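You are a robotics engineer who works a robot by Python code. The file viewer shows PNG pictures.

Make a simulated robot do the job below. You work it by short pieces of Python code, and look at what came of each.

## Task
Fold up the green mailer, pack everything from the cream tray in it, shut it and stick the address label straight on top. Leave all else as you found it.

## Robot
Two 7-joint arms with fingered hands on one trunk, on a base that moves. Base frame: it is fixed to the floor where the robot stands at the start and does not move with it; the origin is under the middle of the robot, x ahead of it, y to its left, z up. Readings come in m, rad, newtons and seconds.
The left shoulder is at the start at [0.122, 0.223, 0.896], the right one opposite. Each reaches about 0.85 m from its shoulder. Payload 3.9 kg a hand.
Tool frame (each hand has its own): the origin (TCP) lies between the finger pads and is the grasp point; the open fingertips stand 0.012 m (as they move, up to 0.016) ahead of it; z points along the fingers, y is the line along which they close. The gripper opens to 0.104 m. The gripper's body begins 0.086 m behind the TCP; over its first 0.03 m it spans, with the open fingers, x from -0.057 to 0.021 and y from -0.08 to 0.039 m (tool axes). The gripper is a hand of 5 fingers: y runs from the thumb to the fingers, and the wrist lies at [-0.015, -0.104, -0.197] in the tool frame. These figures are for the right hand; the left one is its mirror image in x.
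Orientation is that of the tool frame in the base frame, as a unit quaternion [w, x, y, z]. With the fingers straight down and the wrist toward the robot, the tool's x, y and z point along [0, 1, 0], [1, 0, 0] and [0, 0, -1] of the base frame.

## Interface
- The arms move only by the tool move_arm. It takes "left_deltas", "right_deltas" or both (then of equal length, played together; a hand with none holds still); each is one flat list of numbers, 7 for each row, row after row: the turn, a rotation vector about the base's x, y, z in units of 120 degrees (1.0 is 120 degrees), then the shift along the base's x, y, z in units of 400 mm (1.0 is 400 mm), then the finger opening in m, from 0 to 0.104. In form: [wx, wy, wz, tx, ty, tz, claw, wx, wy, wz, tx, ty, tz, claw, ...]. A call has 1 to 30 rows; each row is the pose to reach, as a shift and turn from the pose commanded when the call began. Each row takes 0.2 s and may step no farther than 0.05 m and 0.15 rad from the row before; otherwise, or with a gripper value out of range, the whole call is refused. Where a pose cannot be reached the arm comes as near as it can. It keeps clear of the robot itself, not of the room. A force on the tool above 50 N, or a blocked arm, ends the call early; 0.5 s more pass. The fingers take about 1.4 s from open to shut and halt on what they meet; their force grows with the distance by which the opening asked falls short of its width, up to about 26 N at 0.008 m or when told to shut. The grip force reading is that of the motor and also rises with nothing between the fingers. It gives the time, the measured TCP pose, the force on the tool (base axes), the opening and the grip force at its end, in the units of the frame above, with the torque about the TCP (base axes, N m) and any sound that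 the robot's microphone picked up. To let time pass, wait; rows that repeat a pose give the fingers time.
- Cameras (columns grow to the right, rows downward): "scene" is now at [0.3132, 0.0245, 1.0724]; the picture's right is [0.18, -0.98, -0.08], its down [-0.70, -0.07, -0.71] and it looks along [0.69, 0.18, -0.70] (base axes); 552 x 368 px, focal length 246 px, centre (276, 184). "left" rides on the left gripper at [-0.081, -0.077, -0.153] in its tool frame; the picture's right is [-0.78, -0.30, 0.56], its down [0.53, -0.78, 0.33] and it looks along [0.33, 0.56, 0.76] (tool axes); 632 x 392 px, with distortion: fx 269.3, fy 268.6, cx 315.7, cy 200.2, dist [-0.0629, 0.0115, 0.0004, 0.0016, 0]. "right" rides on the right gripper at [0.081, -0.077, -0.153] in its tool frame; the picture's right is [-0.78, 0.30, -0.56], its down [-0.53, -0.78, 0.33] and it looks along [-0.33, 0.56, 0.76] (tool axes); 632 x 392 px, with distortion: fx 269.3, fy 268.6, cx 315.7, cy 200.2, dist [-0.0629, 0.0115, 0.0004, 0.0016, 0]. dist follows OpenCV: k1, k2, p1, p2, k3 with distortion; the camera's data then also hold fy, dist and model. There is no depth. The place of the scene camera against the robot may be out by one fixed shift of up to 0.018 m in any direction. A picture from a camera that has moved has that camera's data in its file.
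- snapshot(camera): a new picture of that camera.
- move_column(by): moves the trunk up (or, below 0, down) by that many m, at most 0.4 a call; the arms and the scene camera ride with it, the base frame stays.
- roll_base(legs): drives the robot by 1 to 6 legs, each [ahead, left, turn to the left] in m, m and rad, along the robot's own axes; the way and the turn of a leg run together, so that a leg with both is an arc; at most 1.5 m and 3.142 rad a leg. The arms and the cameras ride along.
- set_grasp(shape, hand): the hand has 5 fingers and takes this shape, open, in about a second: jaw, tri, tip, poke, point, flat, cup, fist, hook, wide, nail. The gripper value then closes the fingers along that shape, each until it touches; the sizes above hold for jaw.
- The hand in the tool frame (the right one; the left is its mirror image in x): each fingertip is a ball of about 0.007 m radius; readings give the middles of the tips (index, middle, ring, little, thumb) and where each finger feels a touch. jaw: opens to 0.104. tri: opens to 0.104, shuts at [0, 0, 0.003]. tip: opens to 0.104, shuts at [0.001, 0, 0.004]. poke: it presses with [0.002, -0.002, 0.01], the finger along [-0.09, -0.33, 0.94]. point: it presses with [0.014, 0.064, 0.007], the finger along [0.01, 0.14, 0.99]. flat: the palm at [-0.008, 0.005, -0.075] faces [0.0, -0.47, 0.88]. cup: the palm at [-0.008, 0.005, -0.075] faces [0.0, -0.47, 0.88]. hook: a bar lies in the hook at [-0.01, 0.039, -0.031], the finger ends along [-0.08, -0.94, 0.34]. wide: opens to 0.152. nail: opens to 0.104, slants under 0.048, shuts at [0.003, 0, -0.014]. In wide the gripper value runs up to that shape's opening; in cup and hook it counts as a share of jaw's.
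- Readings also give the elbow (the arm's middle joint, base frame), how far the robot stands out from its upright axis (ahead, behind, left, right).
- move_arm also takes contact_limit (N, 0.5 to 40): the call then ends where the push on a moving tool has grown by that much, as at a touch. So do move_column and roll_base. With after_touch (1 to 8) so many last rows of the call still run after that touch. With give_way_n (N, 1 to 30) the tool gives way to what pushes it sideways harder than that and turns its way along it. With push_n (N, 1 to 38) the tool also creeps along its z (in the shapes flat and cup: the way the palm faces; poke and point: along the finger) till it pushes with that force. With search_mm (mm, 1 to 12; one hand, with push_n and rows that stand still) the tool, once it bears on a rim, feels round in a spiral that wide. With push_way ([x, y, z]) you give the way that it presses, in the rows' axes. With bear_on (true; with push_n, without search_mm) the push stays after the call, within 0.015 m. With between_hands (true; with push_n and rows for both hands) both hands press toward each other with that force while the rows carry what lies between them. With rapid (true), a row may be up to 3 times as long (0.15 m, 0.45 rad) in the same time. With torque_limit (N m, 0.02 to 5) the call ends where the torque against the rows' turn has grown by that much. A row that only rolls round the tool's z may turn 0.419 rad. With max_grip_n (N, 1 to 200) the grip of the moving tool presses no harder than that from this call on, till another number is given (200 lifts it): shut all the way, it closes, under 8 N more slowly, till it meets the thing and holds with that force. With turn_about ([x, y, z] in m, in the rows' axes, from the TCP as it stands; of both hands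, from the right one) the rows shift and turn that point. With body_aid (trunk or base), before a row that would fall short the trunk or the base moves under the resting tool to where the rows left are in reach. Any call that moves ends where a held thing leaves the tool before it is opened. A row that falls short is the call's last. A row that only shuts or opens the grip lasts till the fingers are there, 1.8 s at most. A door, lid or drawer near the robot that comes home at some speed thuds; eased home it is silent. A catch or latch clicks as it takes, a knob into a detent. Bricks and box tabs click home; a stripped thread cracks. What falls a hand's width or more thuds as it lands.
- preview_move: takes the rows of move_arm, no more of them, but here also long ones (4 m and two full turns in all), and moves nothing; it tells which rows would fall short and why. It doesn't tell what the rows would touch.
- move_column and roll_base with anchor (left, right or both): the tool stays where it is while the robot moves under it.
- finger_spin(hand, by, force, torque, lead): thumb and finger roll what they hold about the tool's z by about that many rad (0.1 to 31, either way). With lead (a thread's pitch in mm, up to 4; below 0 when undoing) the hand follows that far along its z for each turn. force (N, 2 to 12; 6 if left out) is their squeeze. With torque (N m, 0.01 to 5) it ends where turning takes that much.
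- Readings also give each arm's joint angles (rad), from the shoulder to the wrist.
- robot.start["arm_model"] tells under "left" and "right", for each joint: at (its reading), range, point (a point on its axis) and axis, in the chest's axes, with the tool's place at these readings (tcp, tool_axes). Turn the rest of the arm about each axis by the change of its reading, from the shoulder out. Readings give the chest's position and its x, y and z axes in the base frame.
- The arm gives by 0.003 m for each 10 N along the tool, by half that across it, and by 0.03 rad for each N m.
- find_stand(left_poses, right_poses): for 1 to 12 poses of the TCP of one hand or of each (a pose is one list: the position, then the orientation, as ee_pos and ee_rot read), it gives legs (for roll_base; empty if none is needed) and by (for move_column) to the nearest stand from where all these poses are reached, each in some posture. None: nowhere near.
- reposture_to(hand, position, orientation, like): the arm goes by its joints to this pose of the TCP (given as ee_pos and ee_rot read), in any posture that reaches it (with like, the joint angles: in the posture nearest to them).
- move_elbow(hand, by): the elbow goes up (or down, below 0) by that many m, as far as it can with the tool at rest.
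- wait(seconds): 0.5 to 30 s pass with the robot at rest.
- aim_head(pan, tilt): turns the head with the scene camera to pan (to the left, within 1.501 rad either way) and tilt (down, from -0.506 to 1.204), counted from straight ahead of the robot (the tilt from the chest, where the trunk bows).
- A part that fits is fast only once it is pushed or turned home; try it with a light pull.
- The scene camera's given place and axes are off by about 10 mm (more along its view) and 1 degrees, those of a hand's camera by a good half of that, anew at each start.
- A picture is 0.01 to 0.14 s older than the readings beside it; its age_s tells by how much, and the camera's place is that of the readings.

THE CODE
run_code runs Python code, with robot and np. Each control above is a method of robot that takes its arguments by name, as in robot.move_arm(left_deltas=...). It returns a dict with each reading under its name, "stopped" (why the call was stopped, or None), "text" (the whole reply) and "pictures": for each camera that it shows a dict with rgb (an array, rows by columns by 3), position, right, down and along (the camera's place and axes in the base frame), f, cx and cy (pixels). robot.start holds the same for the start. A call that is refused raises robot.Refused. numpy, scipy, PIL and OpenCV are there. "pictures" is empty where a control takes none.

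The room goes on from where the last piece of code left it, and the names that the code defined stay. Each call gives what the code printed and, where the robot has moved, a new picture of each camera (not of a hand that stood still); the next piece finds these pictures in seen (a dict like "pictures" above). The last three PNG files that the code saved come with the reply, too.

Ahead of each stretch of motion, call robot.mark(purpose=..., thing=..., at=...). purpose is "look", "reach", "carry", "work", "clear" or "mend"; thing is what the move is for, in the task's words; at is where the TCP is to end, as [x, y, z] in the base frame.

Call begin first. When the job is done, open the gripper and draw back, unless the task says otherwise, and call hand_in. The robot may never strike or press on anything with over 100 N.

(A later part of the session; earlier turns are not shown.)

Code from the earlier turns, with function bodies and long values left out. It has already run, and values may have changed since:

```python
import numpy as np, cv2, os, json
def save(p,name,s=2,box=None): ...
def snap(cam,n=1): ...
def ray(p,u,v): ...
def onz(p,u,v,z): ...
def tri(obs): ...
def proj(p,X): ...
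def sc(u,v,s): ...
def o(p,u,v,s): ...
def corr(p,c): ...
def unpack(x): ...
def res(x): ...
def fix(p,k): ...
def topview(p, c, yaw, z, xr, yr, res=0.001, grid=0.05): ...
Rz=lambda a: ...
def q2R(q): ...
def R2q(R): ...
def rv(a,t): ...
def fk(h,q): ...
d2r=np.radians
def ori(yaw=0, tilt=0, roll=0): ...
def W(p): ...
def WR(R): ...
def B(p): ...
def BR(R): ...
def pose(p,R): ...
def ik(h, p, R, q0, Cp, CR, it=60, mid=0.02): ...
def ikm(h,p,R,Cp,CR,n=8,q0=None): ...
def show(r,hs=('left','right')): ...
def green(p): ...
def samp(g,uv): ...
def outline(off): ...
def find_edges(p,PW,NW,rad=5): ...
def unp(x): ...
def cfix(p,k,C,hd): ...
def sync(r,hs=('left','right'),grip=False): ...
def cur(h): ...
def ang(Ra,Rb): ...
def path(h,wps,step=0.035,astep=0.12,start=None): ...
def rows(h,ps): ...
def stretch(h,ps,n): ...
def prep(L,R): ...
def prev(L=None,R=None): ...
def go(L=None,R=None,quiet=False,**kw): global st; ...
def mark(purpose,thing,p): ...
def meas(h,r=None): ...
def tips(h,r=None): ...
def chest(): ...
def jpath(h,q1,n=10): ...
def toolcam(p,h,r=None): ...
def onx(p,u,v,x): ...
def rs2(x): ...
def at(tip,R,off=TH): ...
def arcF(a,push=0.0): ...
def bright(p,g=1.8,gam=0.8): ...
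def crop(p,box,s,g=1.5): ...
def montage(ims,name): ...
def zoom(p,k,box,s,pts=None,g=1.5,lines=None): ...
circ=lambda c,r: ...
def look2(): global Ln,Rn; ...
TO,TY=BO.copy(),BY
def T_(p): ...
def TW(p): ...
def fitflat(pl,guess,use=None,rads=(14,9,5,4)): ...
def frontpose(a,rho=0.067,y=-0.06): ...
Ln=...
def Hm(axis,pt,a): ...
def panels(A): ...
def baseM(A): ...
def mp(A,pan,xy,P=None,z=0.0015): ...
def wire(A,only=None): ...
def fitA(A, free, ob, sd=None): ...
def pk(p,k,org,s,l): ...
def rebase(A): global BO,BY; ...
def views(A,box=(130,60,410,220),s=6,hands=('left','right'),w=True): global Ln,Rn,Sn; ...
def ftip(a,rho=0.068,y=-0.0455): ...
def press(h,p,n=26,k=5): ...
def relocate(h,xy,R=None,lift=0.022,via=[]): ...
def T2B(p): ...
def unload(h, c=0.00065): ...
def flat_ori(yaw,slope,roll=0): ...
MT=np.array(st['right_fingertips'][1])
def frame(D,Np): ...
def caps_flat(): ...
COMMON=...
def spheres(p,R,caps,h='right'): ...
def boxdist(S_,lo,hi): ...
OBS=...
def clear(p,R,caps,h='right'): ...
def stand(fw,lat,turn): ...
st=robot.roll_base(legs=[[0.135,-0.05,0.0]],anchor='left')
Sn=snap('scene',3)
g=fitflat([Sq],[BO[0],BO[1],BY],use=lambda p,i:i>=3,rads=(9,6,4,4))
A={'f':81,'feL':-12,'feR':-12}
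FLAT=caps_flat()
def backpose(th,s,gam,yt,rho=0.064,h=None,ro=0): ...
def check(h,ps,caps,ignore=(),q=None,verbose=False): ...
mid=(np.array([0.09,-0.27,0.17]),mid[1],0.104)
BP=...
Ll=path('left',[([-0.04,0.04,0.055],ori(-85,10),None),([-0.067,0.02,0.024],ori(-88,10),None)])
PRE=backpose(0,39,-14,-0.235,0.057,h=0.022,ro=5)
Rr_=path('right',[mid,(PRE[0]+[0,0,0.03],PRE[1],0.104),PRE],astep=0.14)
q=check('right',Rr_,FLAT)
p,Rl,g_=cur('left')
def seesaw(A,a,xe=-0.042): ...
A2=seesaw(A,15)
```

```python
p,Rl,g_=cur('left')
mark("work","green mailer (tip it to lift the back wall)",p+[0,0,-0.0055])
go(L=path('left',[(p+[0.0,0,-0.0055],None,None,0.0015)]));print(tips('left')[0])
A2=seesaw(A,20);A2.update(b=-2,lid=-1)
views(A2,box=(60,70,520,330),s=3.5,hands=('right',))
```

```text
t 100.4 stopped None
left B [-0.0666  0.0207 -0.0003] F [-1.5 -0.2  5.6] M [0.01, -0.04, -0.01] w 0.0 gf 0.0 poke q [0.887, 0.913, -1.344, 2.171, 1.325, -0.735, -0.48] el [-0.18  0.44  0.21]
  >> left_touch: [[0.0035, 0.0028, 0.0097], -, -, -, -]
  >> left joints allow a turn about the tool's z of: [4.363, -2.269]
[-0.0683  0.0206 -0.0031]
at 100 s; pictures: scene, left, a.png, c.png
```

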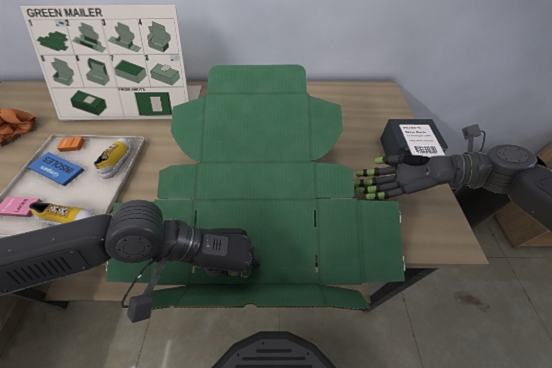

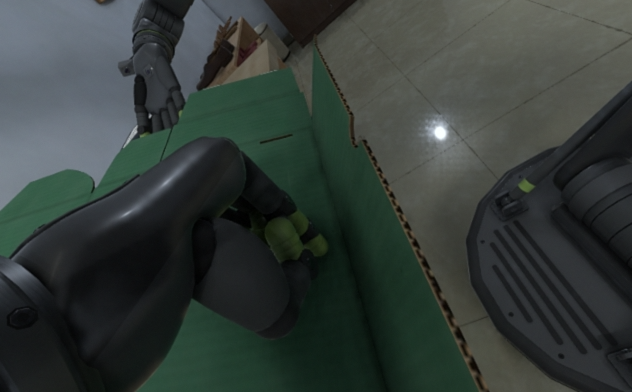

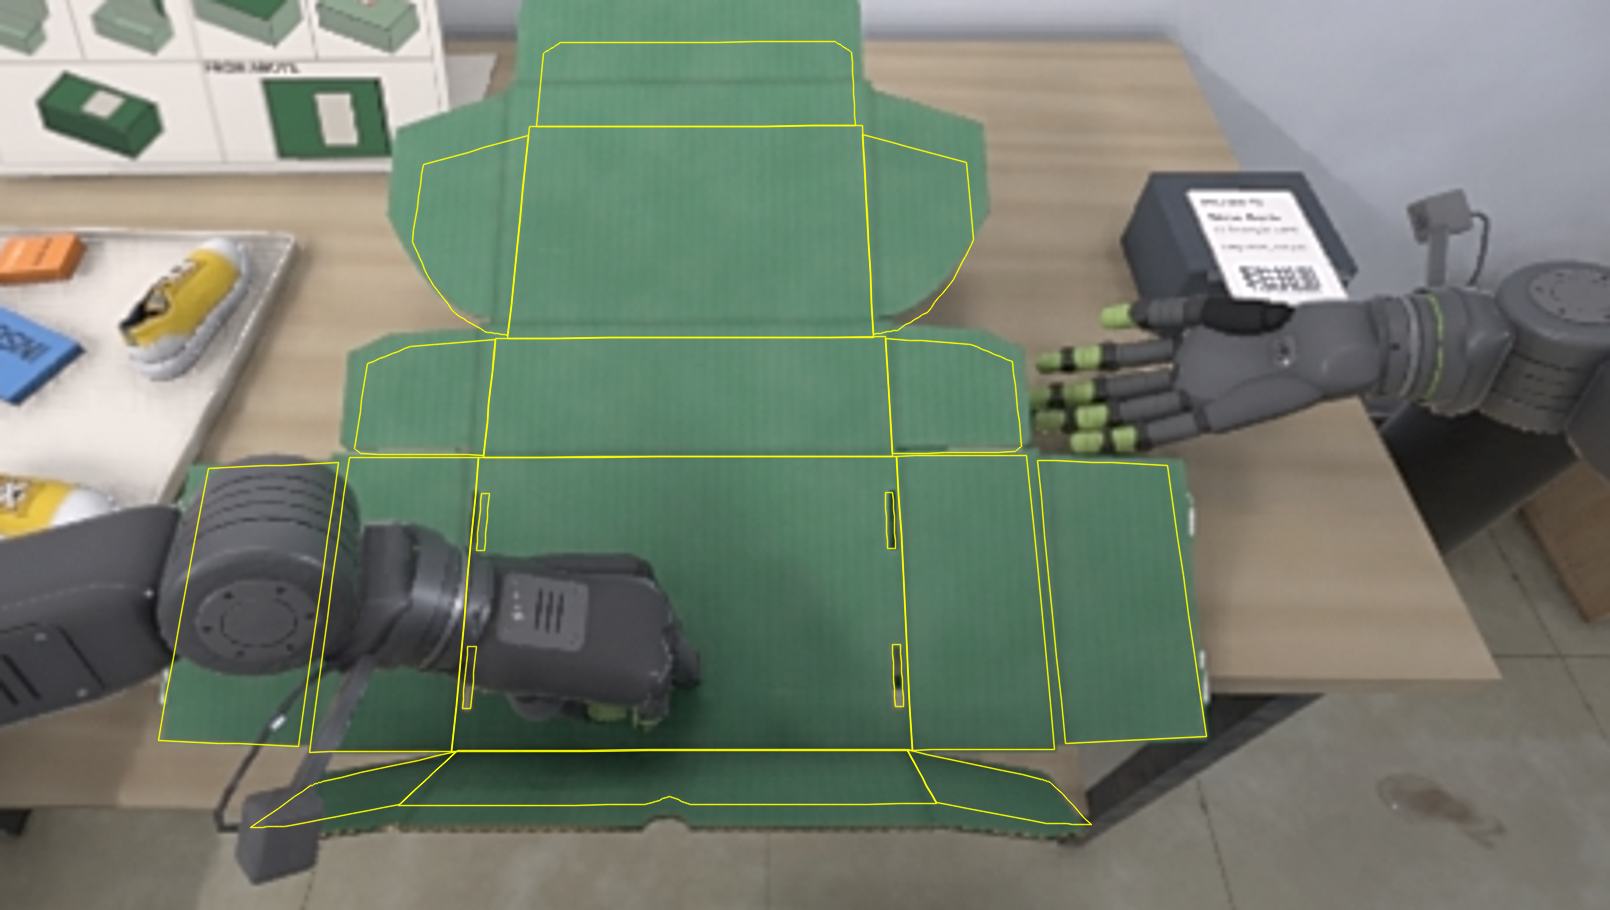

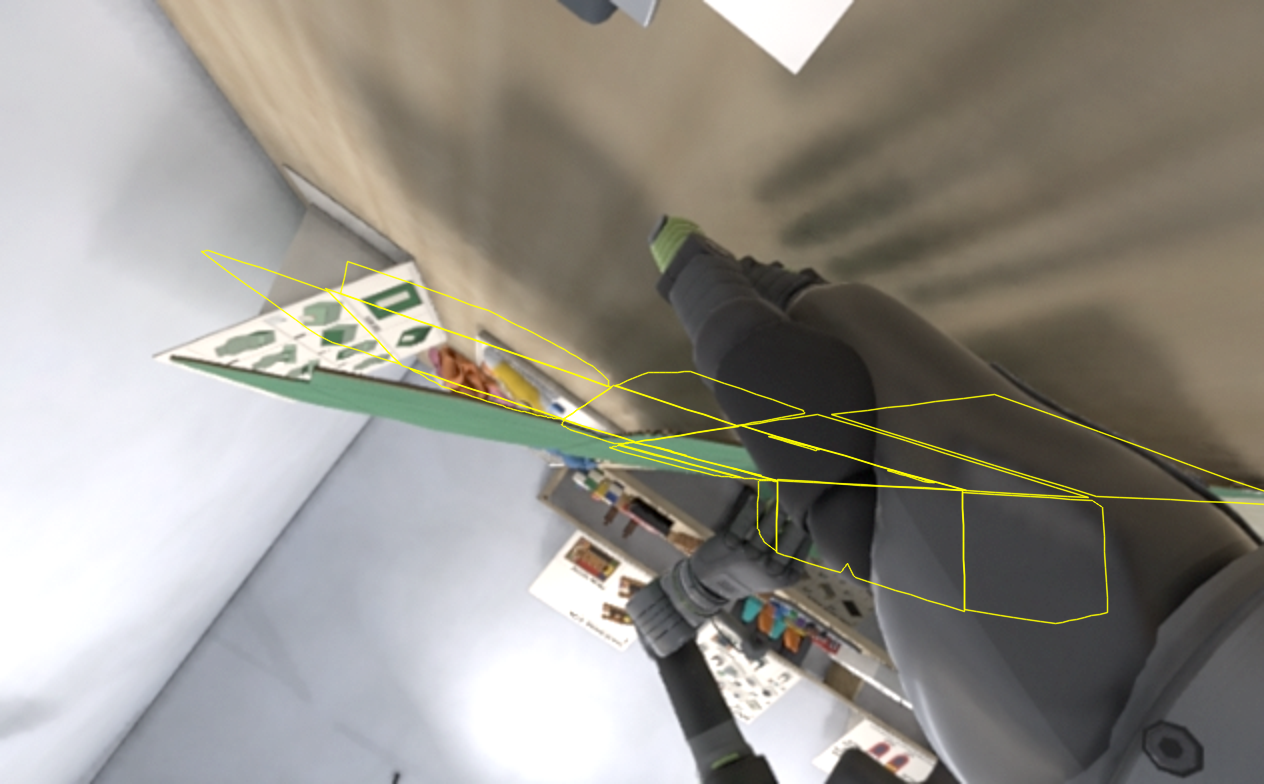

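```python
from scipy.optimize import minimize
def mind(p,R,caps,h='right'):
    S_=spheres(p,R,caps+COMMON,h);return {k:boxdist(S_,*v)[0] for k,v in OBS.items()}
for th in(30,40,50,60,70,80,90,105,120,135,145):
    def cost(v):
        p,R,_=backpose(th,v[0],v[1],-0.108,v[2]/1000,ro=v[3]);d=mind(p,R,FLAT)
        pen=max(0,0.006-d['table'])**2+sum(max(0,0.016-d[k])**2 for k in('disp','label'))
        return (v[0]+4)**2*0.01+((v[1]-8)/12)**2+((v[2]-62)/4)**2+(v[3]/5)**2+pen*3e6
    s=minimize(cost,[20,5,62,0],method='Nelder-Mead',options=dict(maxiter=500,xatol=.3,fatol=.01))
    p,R,_=backpose(th,s.x[0],s.x[1],-0.108,s.x[2]/1000,ro=s.x[3]);print(th,s.x.round(1),{k:round(float(v),3) for k,v in mind(p,R,FLAT).items() if v<.03})
```

```text
30 [35.   3.2 82.5 -0. ] {'table': 0.005, 'label': 0.016}
40 [28.1  3.3 69.9  0. ] {'table': 0.006, 'label': 0.016}
50 [23.3  4.2 64.4  0. ] {'table': 0.006, 'label': 0.016}
60 [16.8  0.6 63.3  0. ] {'table': 0.006, 'label': 0.016}
70 [16.4  5.8 61.8  0. ] {'table': 0.01, 'label': 0.016}
80 [12.9  5.6 62.   0. ] {'table': 0.012, 'label': 0.016}
90 [ 9.3  6.7 62.1  0. ] {'table': 0.015, 'label': 0.016}
105 [ 2.3  7.4 62.   0. ] {'table': 0.017, 'label': 0.016}
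120 [-4.1  7.7 62.   0. ] {'table': 0.019, 'label': 0.029}
135 [-4.1  7.4 62.   0. ] {'table': 0.017}
145 [-4.1  7.6 61.9  0. ] {'table': 0.016}
at 100 s; pictures: none, as the robot has not moved
```

```python
TAB=np.array([[30,31,-5,.066,-14,-.112],[40,27,0,.066,-6,-.11],[50,23,4,.065,0,-.108],[60,18,4,.064,0,-.106],[70,15,6,.063,0,-.105],[80,11,10,.062,0,-.10],[90,5,20,.06,0,-.10],[105,-2,20,.06,0,-.095],[120,-4,12,.061,0,-.09],[145,-5,8,.062,0,-.09]])
def bp_(th,dy=0):
    s,gm,rho,ro,yt=[np.interp(th,TAB[:,0],TAB[:,i]) for i in range(1,6)];return backpose(th,s,gm,yt+dy,rho,ro=ro)
check('right',[bp_(t) for t in range(32,146,6)],FLAT)
I0=bp_(34);print(((np.array([t[1] for t in FLAT[:5]])@I0[1].T)+I0[0]).round(3).tolist())
p0,R0_,_=cur('right')
half=backpose(17,36,-9,-0.175,0.062,h=0.02,ro=-3)
Rr_=path('right',[half,I0],step=0.022,astep=0.1)
check('right',Rr_,FLAT);r=prev(None,Rr_)
if 'short' not in r['text']:
    mark("reach","green mailer's back wall",I0[0])
    go(R=Rr_);print(tips('right'))
    views(None,box=(60,30,520,330),s=3,hands=())
```

```text
right 19 rows; joint margin 0.32 unreached [] near {'table': (0.006, 2, 0), 'label': (0.007, 8, 7)}
[[0.168, -0.121, 0.039], [0.153, -0.111, 0.021], [0.13, -0.114, 0.015], [0.103, -0.135, 0.015], [0.181, -0.167, 0.063]]
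right 6 rows; joint margin 0.58 unreached [] near {'table': (0.007, 2, 4), 'label': (0.024, 9, 5)}
preview 6 every row is in reach
right fingertips at the last pose, as now bent (base frame): [[0.624, 0.11, 0.82], [0.606, 0.115, 0.803], [0.587, 0.102, 0.797], [0.568, 0.073, 0.798], [0.653, 0.072, 0.845]]
t 102.8 stopped None
right B [ 0.1157 -0.1554  0.1138] F [-0.3 -0.1  0. ] M [-0.02, -0.01, 0.01] w 0.0001 gf 0.0 flat q [0.543, 0.719, -0.684, 1.386, 2.503, -1.056, 0.981] el [-0.2  -0.46  0.13]
  >> left_touch: [[0.0019, -0.0051, 0.0077], -, -, -, -]
  >> right joints allow a turn about the tool's z of: [1.222, -2.269]
[[ 0.1686 -0.1231  0.0396]
 [ 0.1525 -0.1133  0.0214]
 [ 0.1298 -0.1165  0.0153]
 [ 0.1023 -0.1369  0.0156]
 [ 0.1806 -0.169   0.0635]]
at 103 s; pictures: scene, right, a.png
```

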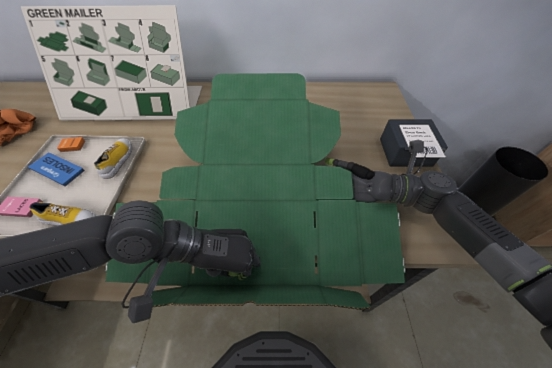

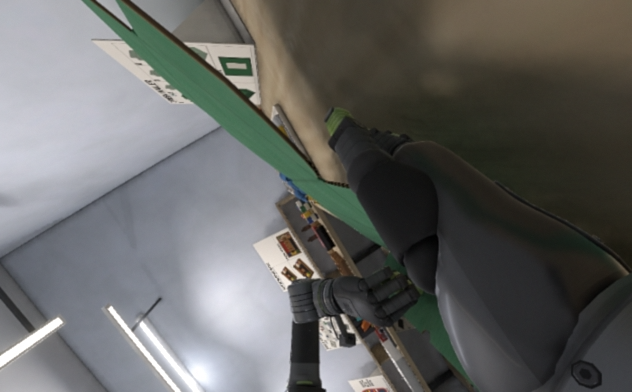

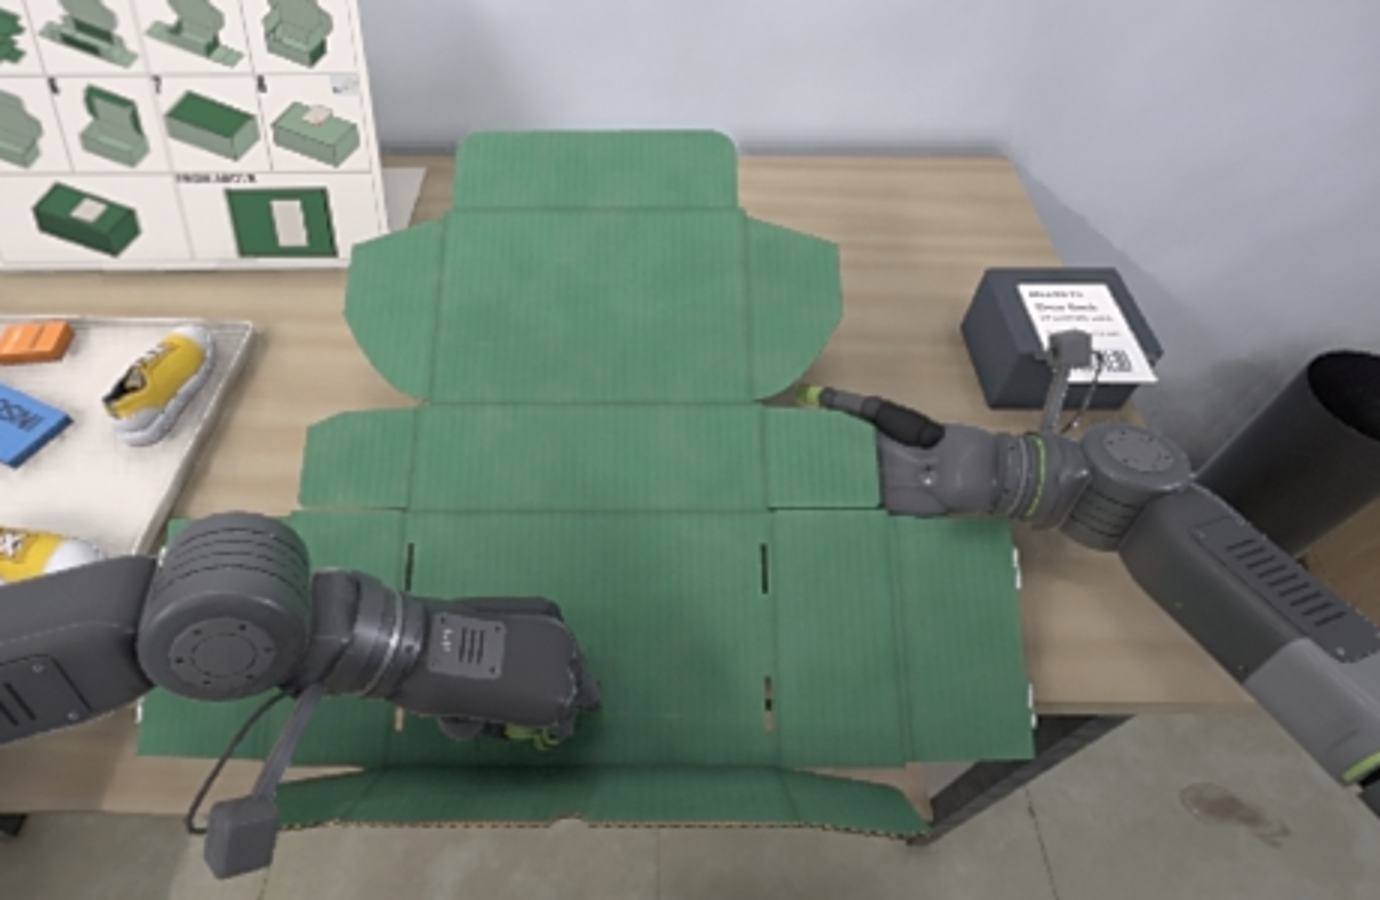

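```python
p,Rl,g_=cur('left')
mark("clear","green mailer's overhang",[-0.008,0.0,0.045])
L=path('left',[(p+[0,0,0.014],None,None,0.003),(p+[0.002,0,0.038],None,None,0.012),([-0.03,0.008,0.05],ori(-75,11),None),([-0.008,0.0,0.042],ori(-55,12),None)])
go(L=L);show(st,['right'])
views(None,box=(60,30,520,330),s=3,hands=('right',))
```

```text
t 106.0 stopped None
left B [-0.009   0.0007  0.0409] F [ 0.4 -0.6  0.1] M [-0.05, -0.02, 0.02] w 0.0 gf 0.0 poke q [0.782, 0.799, -1.155, 2.286, 0.653, -0.941, 0.422] el [-0.18  0.41  0.17]
  >> right_touch: [-, -, -, -, [0.0466, 0.0559, -0.0409]]
  >> left joints allow a turn about the tool's z of: [4.014, -1.571]
t 106.0 stopped None
right B [ 0.115  -0.1542  0.1145] F [-0.3 -0.6  0.3] M [-0.02, 0.02, 0.01] w 0.0001 gf 0.1 flat q [0.545, 0.717, -0.684, 1.382, 2.503, -1.059, 0.983] el [-0.21 -0.46  0.13]
  >> right_touch: [-, -, -, -, [0.0466, 0.0559, -0.0409]]
  >> left joints allow a turn about the tool's z of: [4.014, -1.571]
at 106 s; pictures: scene, left, a.png, c.png
```

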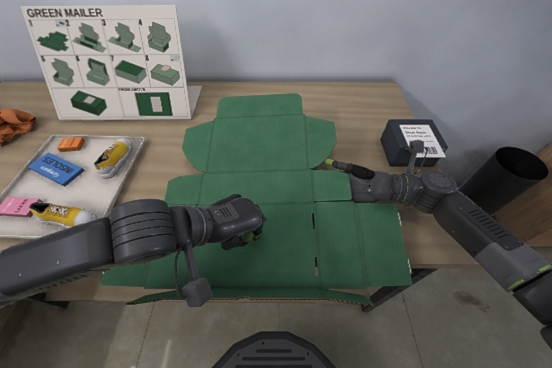

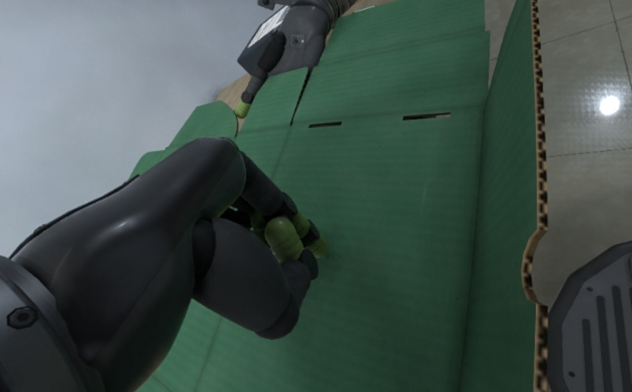

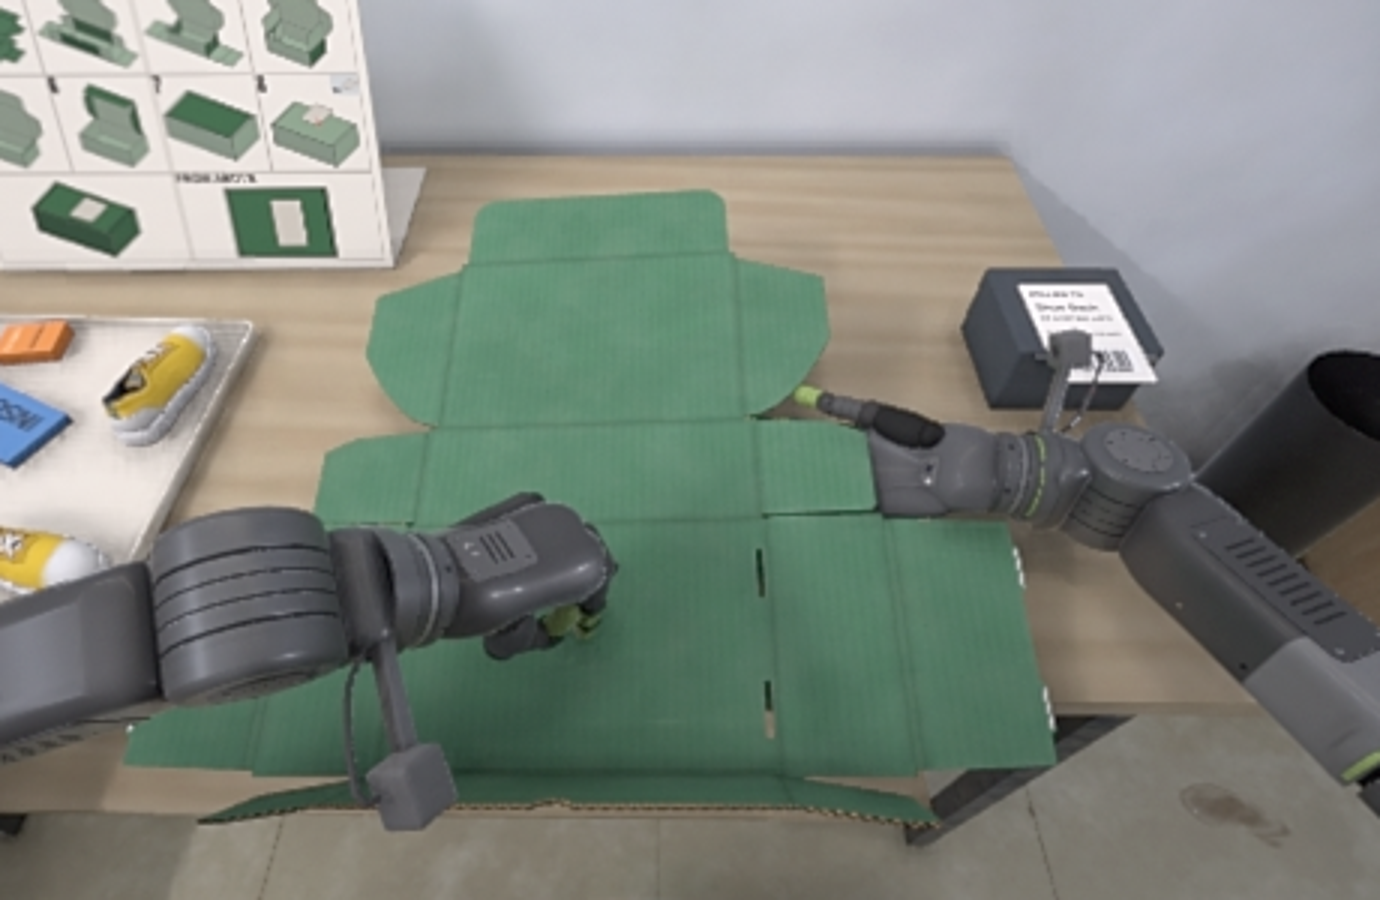

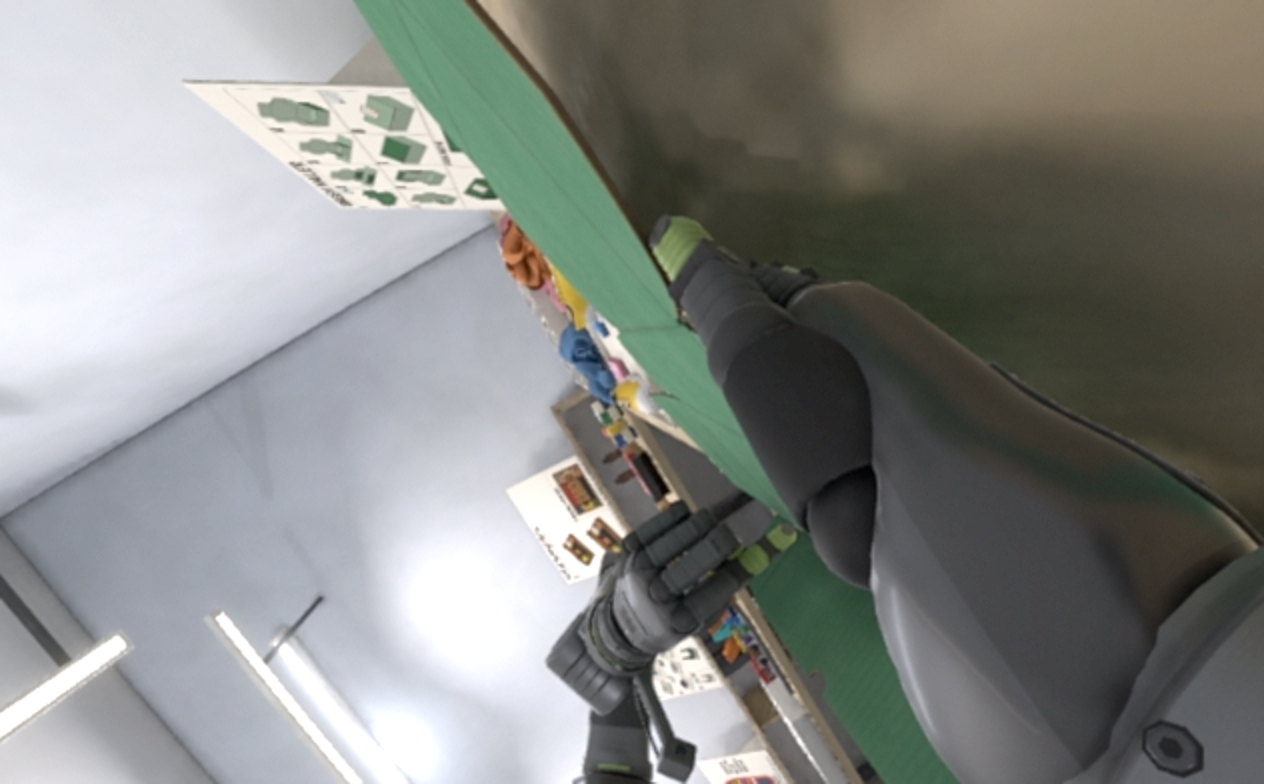

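```python
mark("work","green mailer's base (hold it down)",[-0.008,0.0,0.011])
go(L=path('left',[([-0.008,0,0.024],None,None,0.005)]+[(None,None,None)]*8),push_n=26,bear_on=True,push_way=[0,0,-1]);show(st,['right'])
A.update(b=35,beR=25)
views(A,box=(60,10,520,330),s=3,hands=('left','right'))
```

```text
t 109.0 stopped None
left B [-0.0068 -0.0009  0.0131] F [-0.4  4.7 25.9] M [-0.13, 0.01, 0.01] w 0.0 gf 0.0 poke q [0.714, 0.796, -1.175, 2.227, 0.586, -0.848, 0.394] el [-0.19  0.41  0.16]
  >> left_mean force: [-0.76, 3.23, 24.95]
  >> left_still pressing with: 26
  >> left_touch: [[-0.0055, 0.0014, 0.0096], -, -, -, -]
  >> right_mean force: [0.44, -0.18, -5.39]
  >> right_touch: [[0.0144, 0.0876, -0.0307], -, [-0.0326, 0.0786, -0.0282], [-0.0551, 0.072, -0.031], -]
  >> left joints allow a turn about the tool's z of: [4.712, -1.745]
t 109.0 stopped None
right B [ 0.1152 -0.1562  0.1131] F [ 0.8 -2.2 -6.4] M [-0.3, -0.05, -0.12] w 0.0001 gf 0.2 flat q [0.546, 0.723, -0.686, 1.382, 2.498, -1.056, 0.984] el [-0.2  -0.47  0.13]
  >> left_mean force: [-0.76, 3.23, 24.95]
  >> left_still pressing with: 26
  >> left_touch: [[-0.0055, 0.0014, 0.0096], -, -, -, -]
  >> right_mean force: [0.44, -0.18, -5.39]
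  >> right_touch: [[0.0144, 0.0876, -0.0307], -, [-0.0326, 0.0786, -0.0282], [-0.0551, 0.072, -0.031], -]
  >> left joints allow a turn about the tool's z of: [4.712, -1.745]
at 109 s; pictures: scene, left, a.png, b.png, c.png
```

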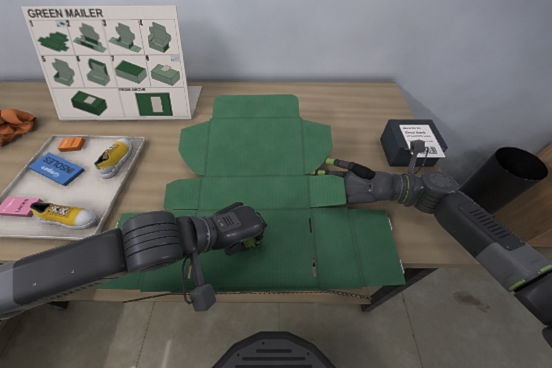

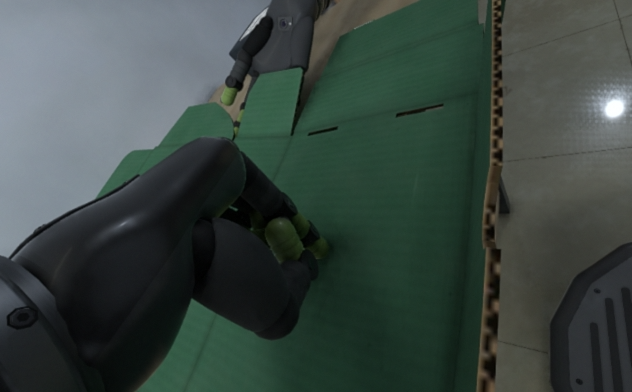

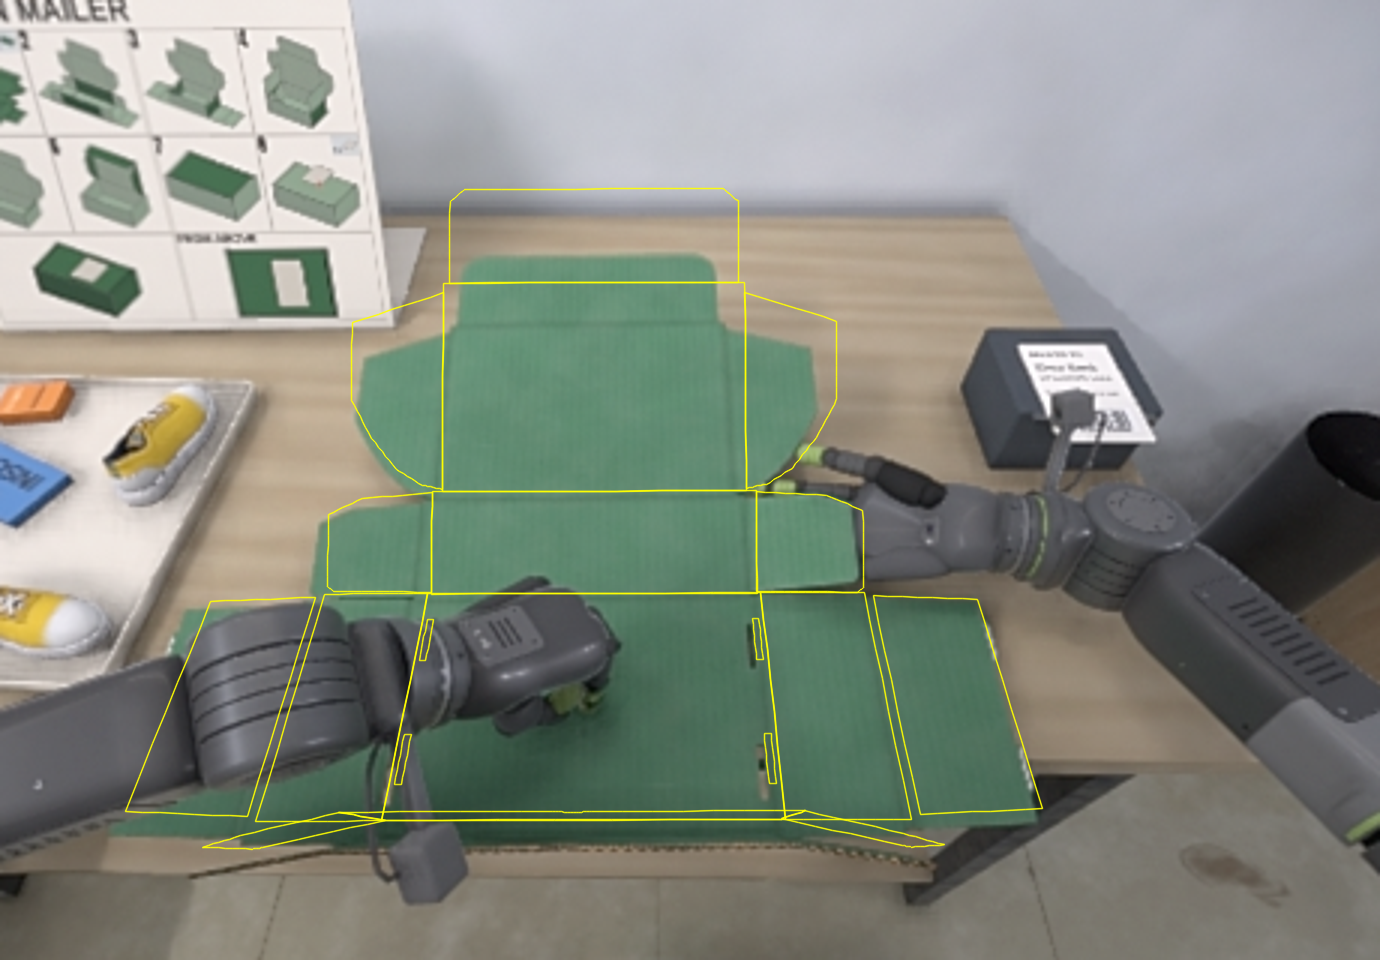

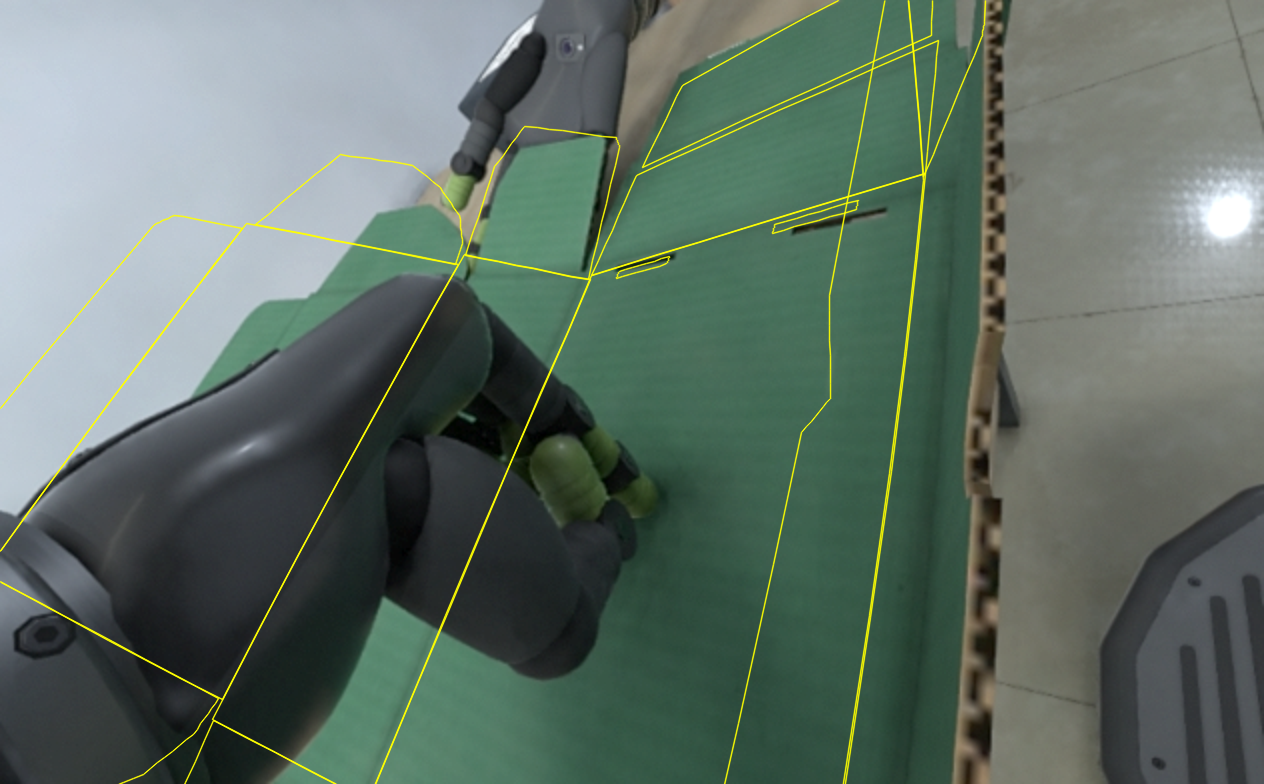

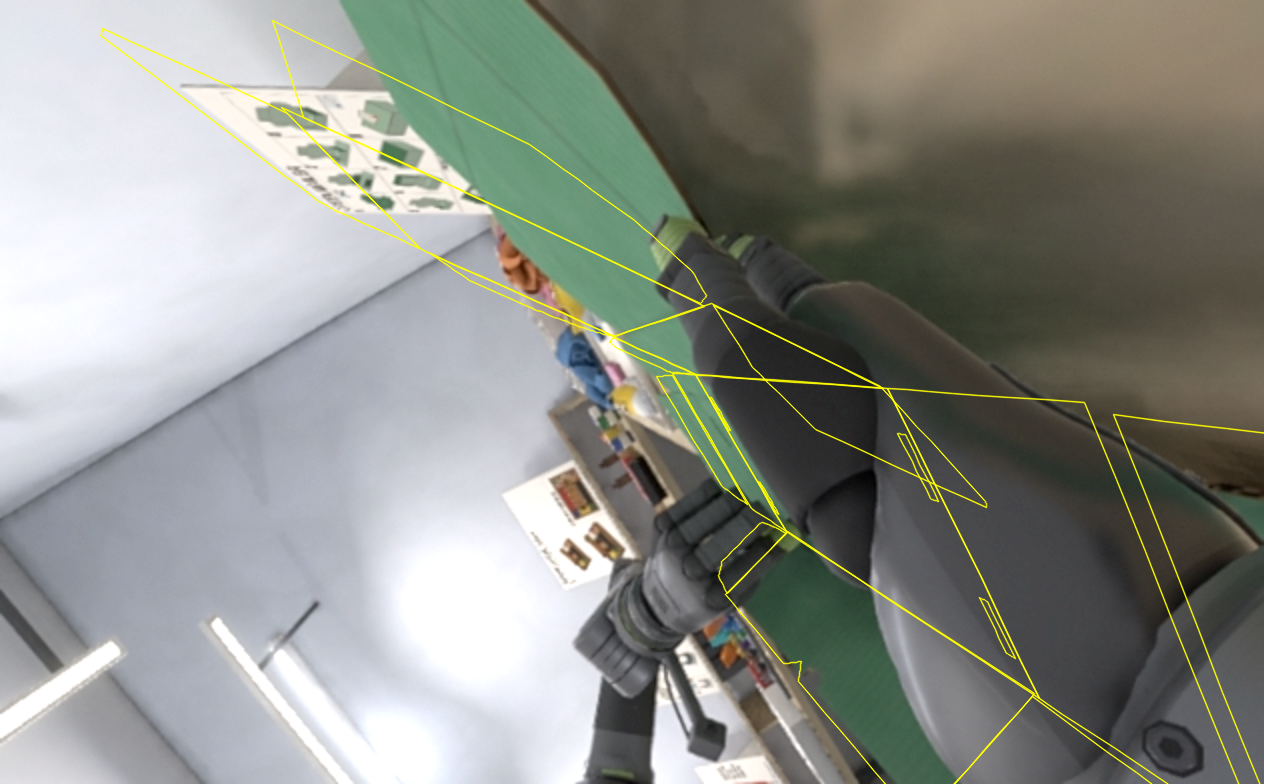

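```python
ob=pk(Sn,'scene',(60,10),3,[(455,324,'lid',(.338,.122)),(724,323,'lid',(.338,-.122)),(362,358,'wL',(.306,.1955)),(811,348,'wR',(.306,-.1955)),(320,523,'beL',(.151,.213)),(978,601,'iR',(.0805,-.304)),(1038,822,'iR',(-.0805,-.304)),(187,611,'iL',(.0805,.304)),(109,836,'iL',(-.0805,.304)),(752,644,'base',(.046,-.1267)),(763,768,'base',(-.046,-.1267))])
ob+=pk(Ln,'left',(0,0),2,[(646,265,'base',(.046,-.1267)),(840,222,'base',(-.046,-.1267)),(585,272,'base',(.088,-.131)),(376,213,'wR',(.306,-.1955)),(608,137,'beR',(.091,-.212)),(512,147,'beR',(.151,-.213))])
A2=fitA({**A,'b':18},['x','y','z','yaw','pitch','roll','b','beR','sR'],ob)
print([mp(A2,'base',c).round(3) for c in[(-.087,-.13),(-.087,.13),(.087,.13),(.087,-.13)]],tips('left')[0]);print(tips('right'),st['right_fingertips'])
zoom(Sn,'scene',(200,80,460,260),6,tips('right'),1.2,wire(A2)).save('a.png')
```

```text
{'x': -0.0118, 'y': 0.0068, 'z': 0.0031, 'yaw': 0.5603, 'pitch': -4.6867, 'roll': -0.2122, 'b': 13.958, 'beR': 20.9429, 'sR': 1.055} res [-2.  -0.5  0.4 -1.3 -0.1 -0.9  0.1  0.7 -0.3  0.7 -0.3 -0.2  0.1  0.1  0.6  0.6  0.5  0.2 -0.5  1.  -0.3  1.8 -0.6  0.  -1.5  0.2  0.   0.6  0.7
  0.6 -2.  -1.5  3.7 -0.6]
[array([-0.097, -0.124, -0.002]), array([-0.1  ,  0.136, -0.003]), array([0.074, 0.138, 0.011]), array([ 0.076, -0.122,  0.012])] [-0.009  -0.002   0.0112]
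[[ 0.1711 -0.128   0.0316]
 [ 0.1518 -0.1133  0.0207]
 [ 0.1295 -0.1187  0.0168]
 [ 0.1015 -0.1366  0.0156]
 [ 0.1795 -0.1705  0.0632]] [[0.0129, 0.0982, -0.0274], [-0.0111, 0.106, -0.0189], [-0.032, 0.0966, -0.0229], [-0.0552, 0.0761, -0.0351], [0.0395, 0.0557, -0.0465]]
at 109 s; pictures: a.png
```

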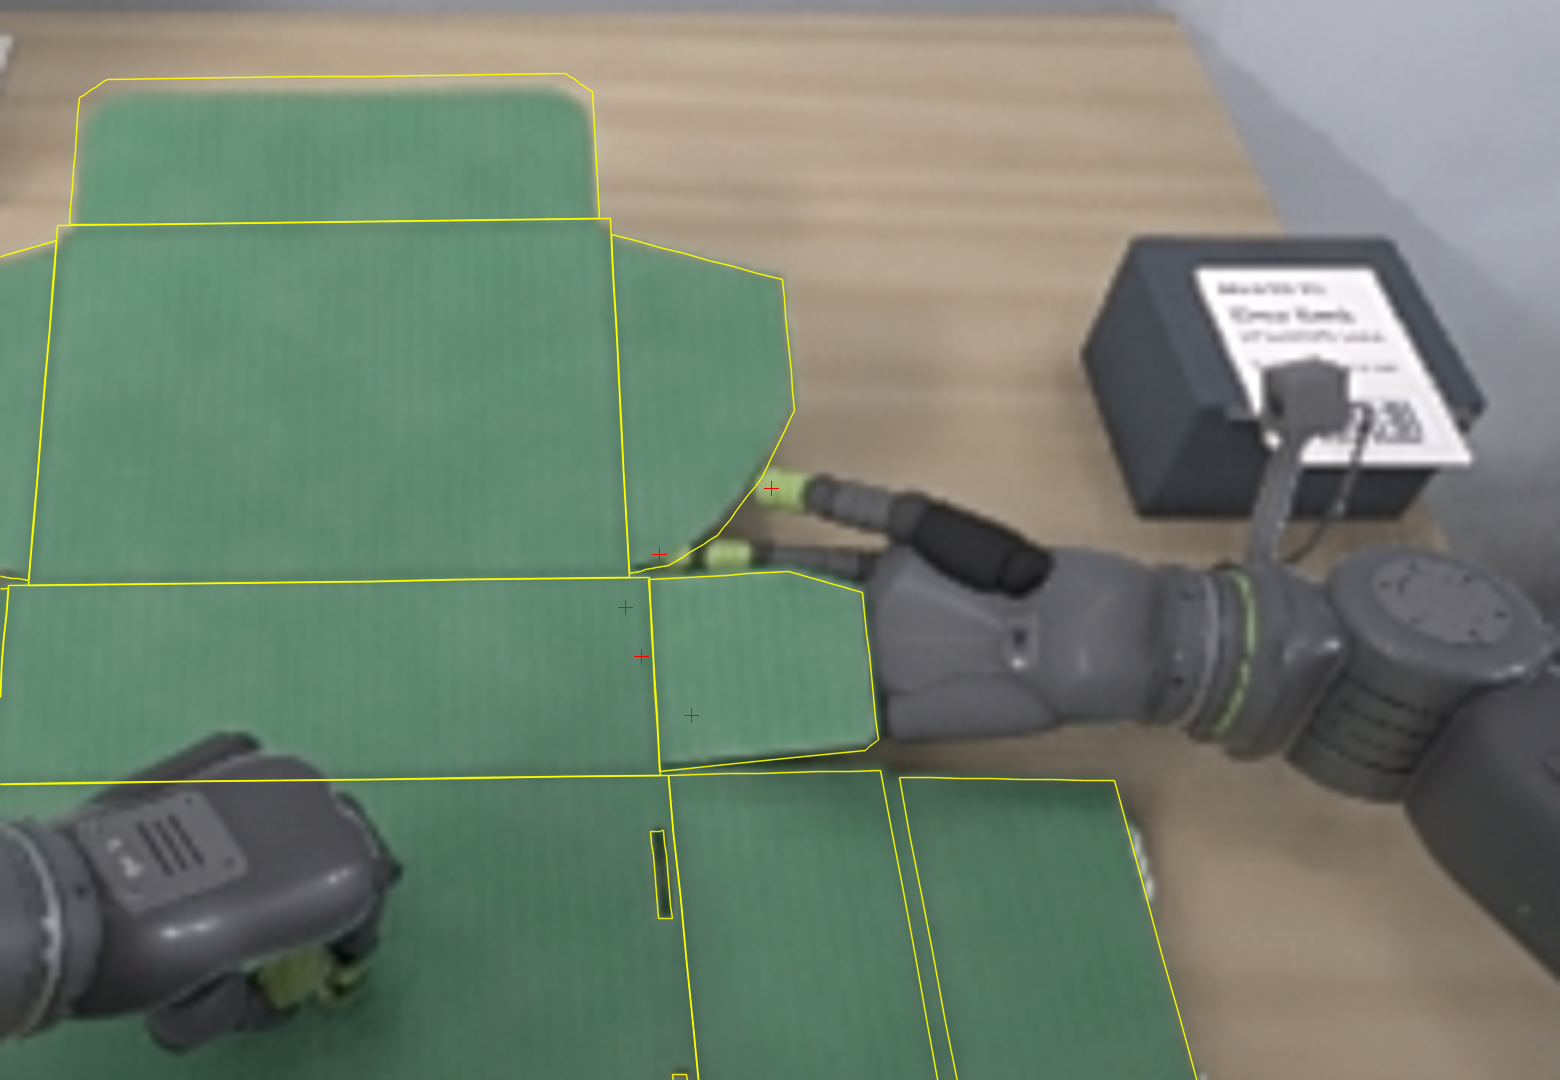

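```python
A.update(x=A2['x'],y=A2['y'],yaw=A2['yaw']);A=rebase(A)
go(L=path('left',[(None,None,None)]*4),push_n=34,bear_on=True,push_way=[0,0,-1]);show(st,['right'])
def tp(ps): return ((np.array([t[1] for t in FLAT[:5]])@ps[1].T)+ps[0])
def rel(ps,th):
    t=d2r(th);P_=tp(ps)-[0.087,0,0.001];return np.stack([P_@[np.cos(t),0,np.sin(t)],P_[:,1],P_@[-np.sin(t),0,np.cos(t)]],1).round(3).tolist()
S1=[backpose(35,30,-5,-0.116,0.07,ro=-14),backpose(50,26,-2,-0.113,0.066,ro=-24)]
for b,th in zip(S1,(35,50)): b[0][2]+=0.003;print(rel(b,th))
Rr_=path('right',S1,step=0.007,astep=0.05);check('right',Rr_,FLAT);print(cur('right')[0],[b[0] for b in S1])
```

```text
box in table frame [-0.1905 -0.0067  0.    ] 1.19
t 110.6 stopped None
left B [ 0.005  -0.0069  0.012 ] F [-2.3  7.9 33.8] M [-0.19, -0.04, -0.01] w 0.0 gf 0.0 poke q [0.709, 0.796, -1.176, 2.222, 0.581, -0.836, 0.391] el [-0.17  0.41  0.16]
  >> left_mean force: [-4.27, 6.04, 30.98]
  >> left_still pressing with: 34
  >> left_touch: [[-0.0049, 0.0014, 0.0102], -, -, -, -]
  >> right_mean force: [2.29, -1.36, -6.45]
  >> right_touch: [[0.0122, 0.0887, -0.0265], -, -, [-0.0552, 0.0746, -0.0341], -]
  >> left joints allow a turn about the tool's z of: [4.712, -1.92]
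t 110.6 stopped None
right B [ 0.1252 -0.1642  0.1127] F [ 1.2 -2.7 -7.1] M [-0.34, -0.08, -0.18] w 0.0001 gf 0.1 flat q [0.543, 0.723, -0.686, 1.384, 2.498, -1.052, 0.983] el [-0.19 -0.47  0.13]
  >> left_mean force: [-4.27, 6.04, 30.98]
  >> left_still pressing with: 34
  >> left_touch: [[-0.0049, 0.0014, 0.0102], -, -, -, -]
  >> right_mean force: [2.29, -1.36, -6.45]
  >> right_touch: [[0.0122, 0.0887, -0.0265], -, -, [-0.0552, 0.0746, -0.0341], -]
  >> left joints allow a turn about the tool's z of: [4.712, -1.92]
[[0.094, -0.127, -0.01], [0.072, -0.116, -0.015], [0.05, -0.118, -0.006], [0.027, -0.137, 0.01], [0.116, -0.174, 0.002]]
[[0.09, -0.125, -0.015], [0.068, -0.113, -0.016], [0.048, -0.115, -0.004], [0.027, -0.135, 0.015], [0.113, -0.174, -0.01]]
right 6 rows; joint margin 0.55 unreached [] near {'table': (0.01, 8, 5)}
[ 0.1266 -0.1613  0.1137] [array([ 0.1184, -0.1587,  0.1221]), array([ 0.0986, -0.1639,  0.1273])]
at 111 s; pictures: scene
```

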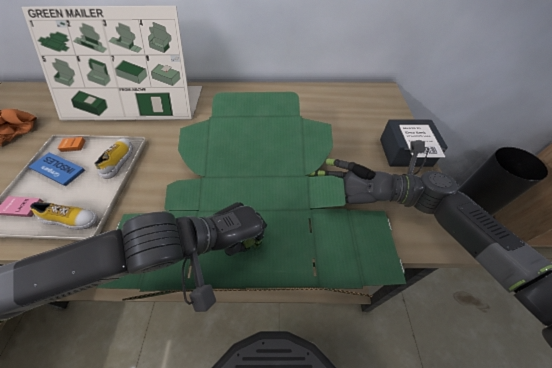

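```python
TAB=np.array([[35,29,-4,.071,-2,-.117],[50,23,0,.065,0,-.117],[60,18,0,.062,0,-.117],[70,15,2,.061,0,-.117],[90,8,4,.06,0,-.117],[110,2,5,.06,0,-.117],[125,-4,5,.06,0,-.115],[150,-6,5,.06,0,-.112]])
for th in(40,50,60,70,90,110): print(th,rel(bp_(th),th))
check('right',[bp_(t) for t in range(40,150,6)],FLAT)
Rr_=[bp_(t) for t in range(40,77,4)]
r=prev(None,Rr_)
if 'short' not in r['text']:
    mark("work","green mailer's back wall",Rr_[-1][0])
    go(R=Rr_);show(st,['left']);print(st['right_fingertips'])
    A.update(b=70,beR=15)
    views(A,box=(60,0,520,330),s=3,hands=('left',))
```

```text
40 [[0.091, -0.125, -0.007], [0.069, -0.117, -0.016], [0.046, -0.122, -0.012], [0.024, -0.145, -0.0], [0.117, -0.169, 0.008]]
50 [[0.087, -0.124, -0.006], [0.065, -0.117, -0.015], [0.043, -0.124, -0.012], [0.021, -0.149, -0.002], [0.116, -0.168, 0.007]]
60 [[0.084, -0.125, -0.005], [0.062, -0.117, -0.014], [0.039, -0.124, -0.011], [0.018, -0.15, -0.004], [0.113, -0.17, 0.004]]
70 [[0.083, -0.125, -0.005], [0.061, -0.117, -0.013], [0.039, -0.125, -0.011], [0.018, -0.152, -0.005], [0.114, -0.169, 0.002]]
90 [[0.083, -0.125, -0.004], [0.06, -0.117, -0.011], [0.038, -0.126, -0.01], [0.018, -0.154, -0.007], [0.115, -0.168, -0.003]]
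110 [[0.083, -0.125, -0.004], [0.06, -0.117, -0.01], [0.038, -0.126, -0.009], [0.019, -0.155, -0.01], [0.115, -0.168, -0.008]]
right 19 rows; joint margin 0.27 unreached [] near {'table': (0.006, 3, 3), 'label': (0.018, 8, 9)}
preview 10 every row is in reach
right fingertips at the last pose, as now bent (base frame): [[0.565, 0.09, 0.862], [0.558, 0.098, 0.839], [0.555, 0.086, 0.818], [0.557, 0.059, 0.799], [0.58, 0.049, 0.894]]
Traceback (most recent call last):
  File "code61", line 9, in <module>
    go(R=Rr_);show(st,['left']);print(st['right_fingertips'])
    ~~^^^^^^^
  File "code16", line 44, in go
    st=robot.move_arm(**{h+'_deltas':rows(h,p[k:k+30]) for h,p in d.items()},**kw)
Refused: row 1 steps farther than a row can; nothing moved
at 111 s; pictures: scene
```

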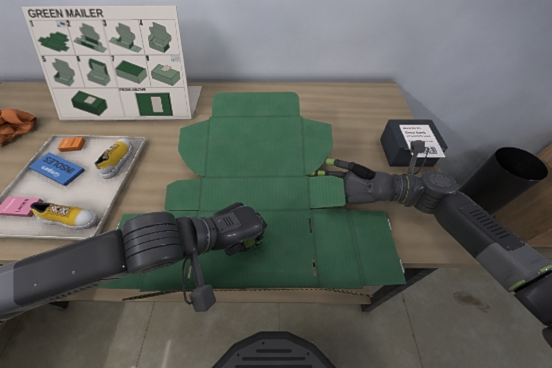

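```python
Rr_=path('right',[bp_(t) for t in range(40,77,4)],step=0.008,astep=0.09)
mark("work","green mailer's back wall",Rr_[-1][0])
go(R=Rr_);show(st,['left']);print(st['right_fingertips'])
A.update(b=70,beR=15)
views(A,box=(60,0,520,330),s=3,hands=('left',))
```

```text
t 114.9 stopped None
right B [ 0.0353 -0.1836  0.0908] F [ 3.5 -1.3 -1.4] M [-0.12, -0.09, -0.33] w 0.0959 gf 0.2 flat q [0.562, 0.635, -0.585, 1.246, 2.358, -1.543, 0.108] el [-0.19 -0.45  0.12]
  >> left_still pressing with: 34
  >> left_touch: [[-0.0064, 0.0008, 0.0088], -, -, -, -]
  >> right_touch: [[0.0108, 0.095, -0.0251], [-0.0098, 0.1028, -0.0161], [-0.032, 0.0943, -0.0213], [-0.0542, 0.0733, -0.031], -]
  >> right joints allow a turn about the tool's z of: [1.92, -1.047]
t 114.9 stopped None
left B [ 0.0064 -0.008   0.0096] F [ 1.3  3.2 33. ] M [-0.12, 0.03, -0.05] w 0.0 gf 0.0 poke q [0.705, 0.792, -1.175, 2.218, 0.576, -0.834, 0.391] el [-0.17  0.4   0.16]
  >> left_still pressing with: 34
  >> left_touch: [[-0.0064, 0.0008, 0.0088], -, -, -, -]
  >> right_touch: [[0.0108, 0.095, -0.0251], [-0.0098, 0.1028, -0.0161], [-0.032, 0.0943, -0.0213], [-0.0542, 0.0733, -0.031], -]
  >> right joints allow a turn about the tool's z of: [1.92, -1.047]
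[[0.012, 0.0969, -0.0278], [-0.0113, 0.1072, -0.0211], [-0.0324, 0.0994, -0.0253], [-0.0548, 0.0751, -0.0361], [0.0411, 0.0566, -0.0473]]
at 115 s; pictures: scene, right, a.png, b.png
```

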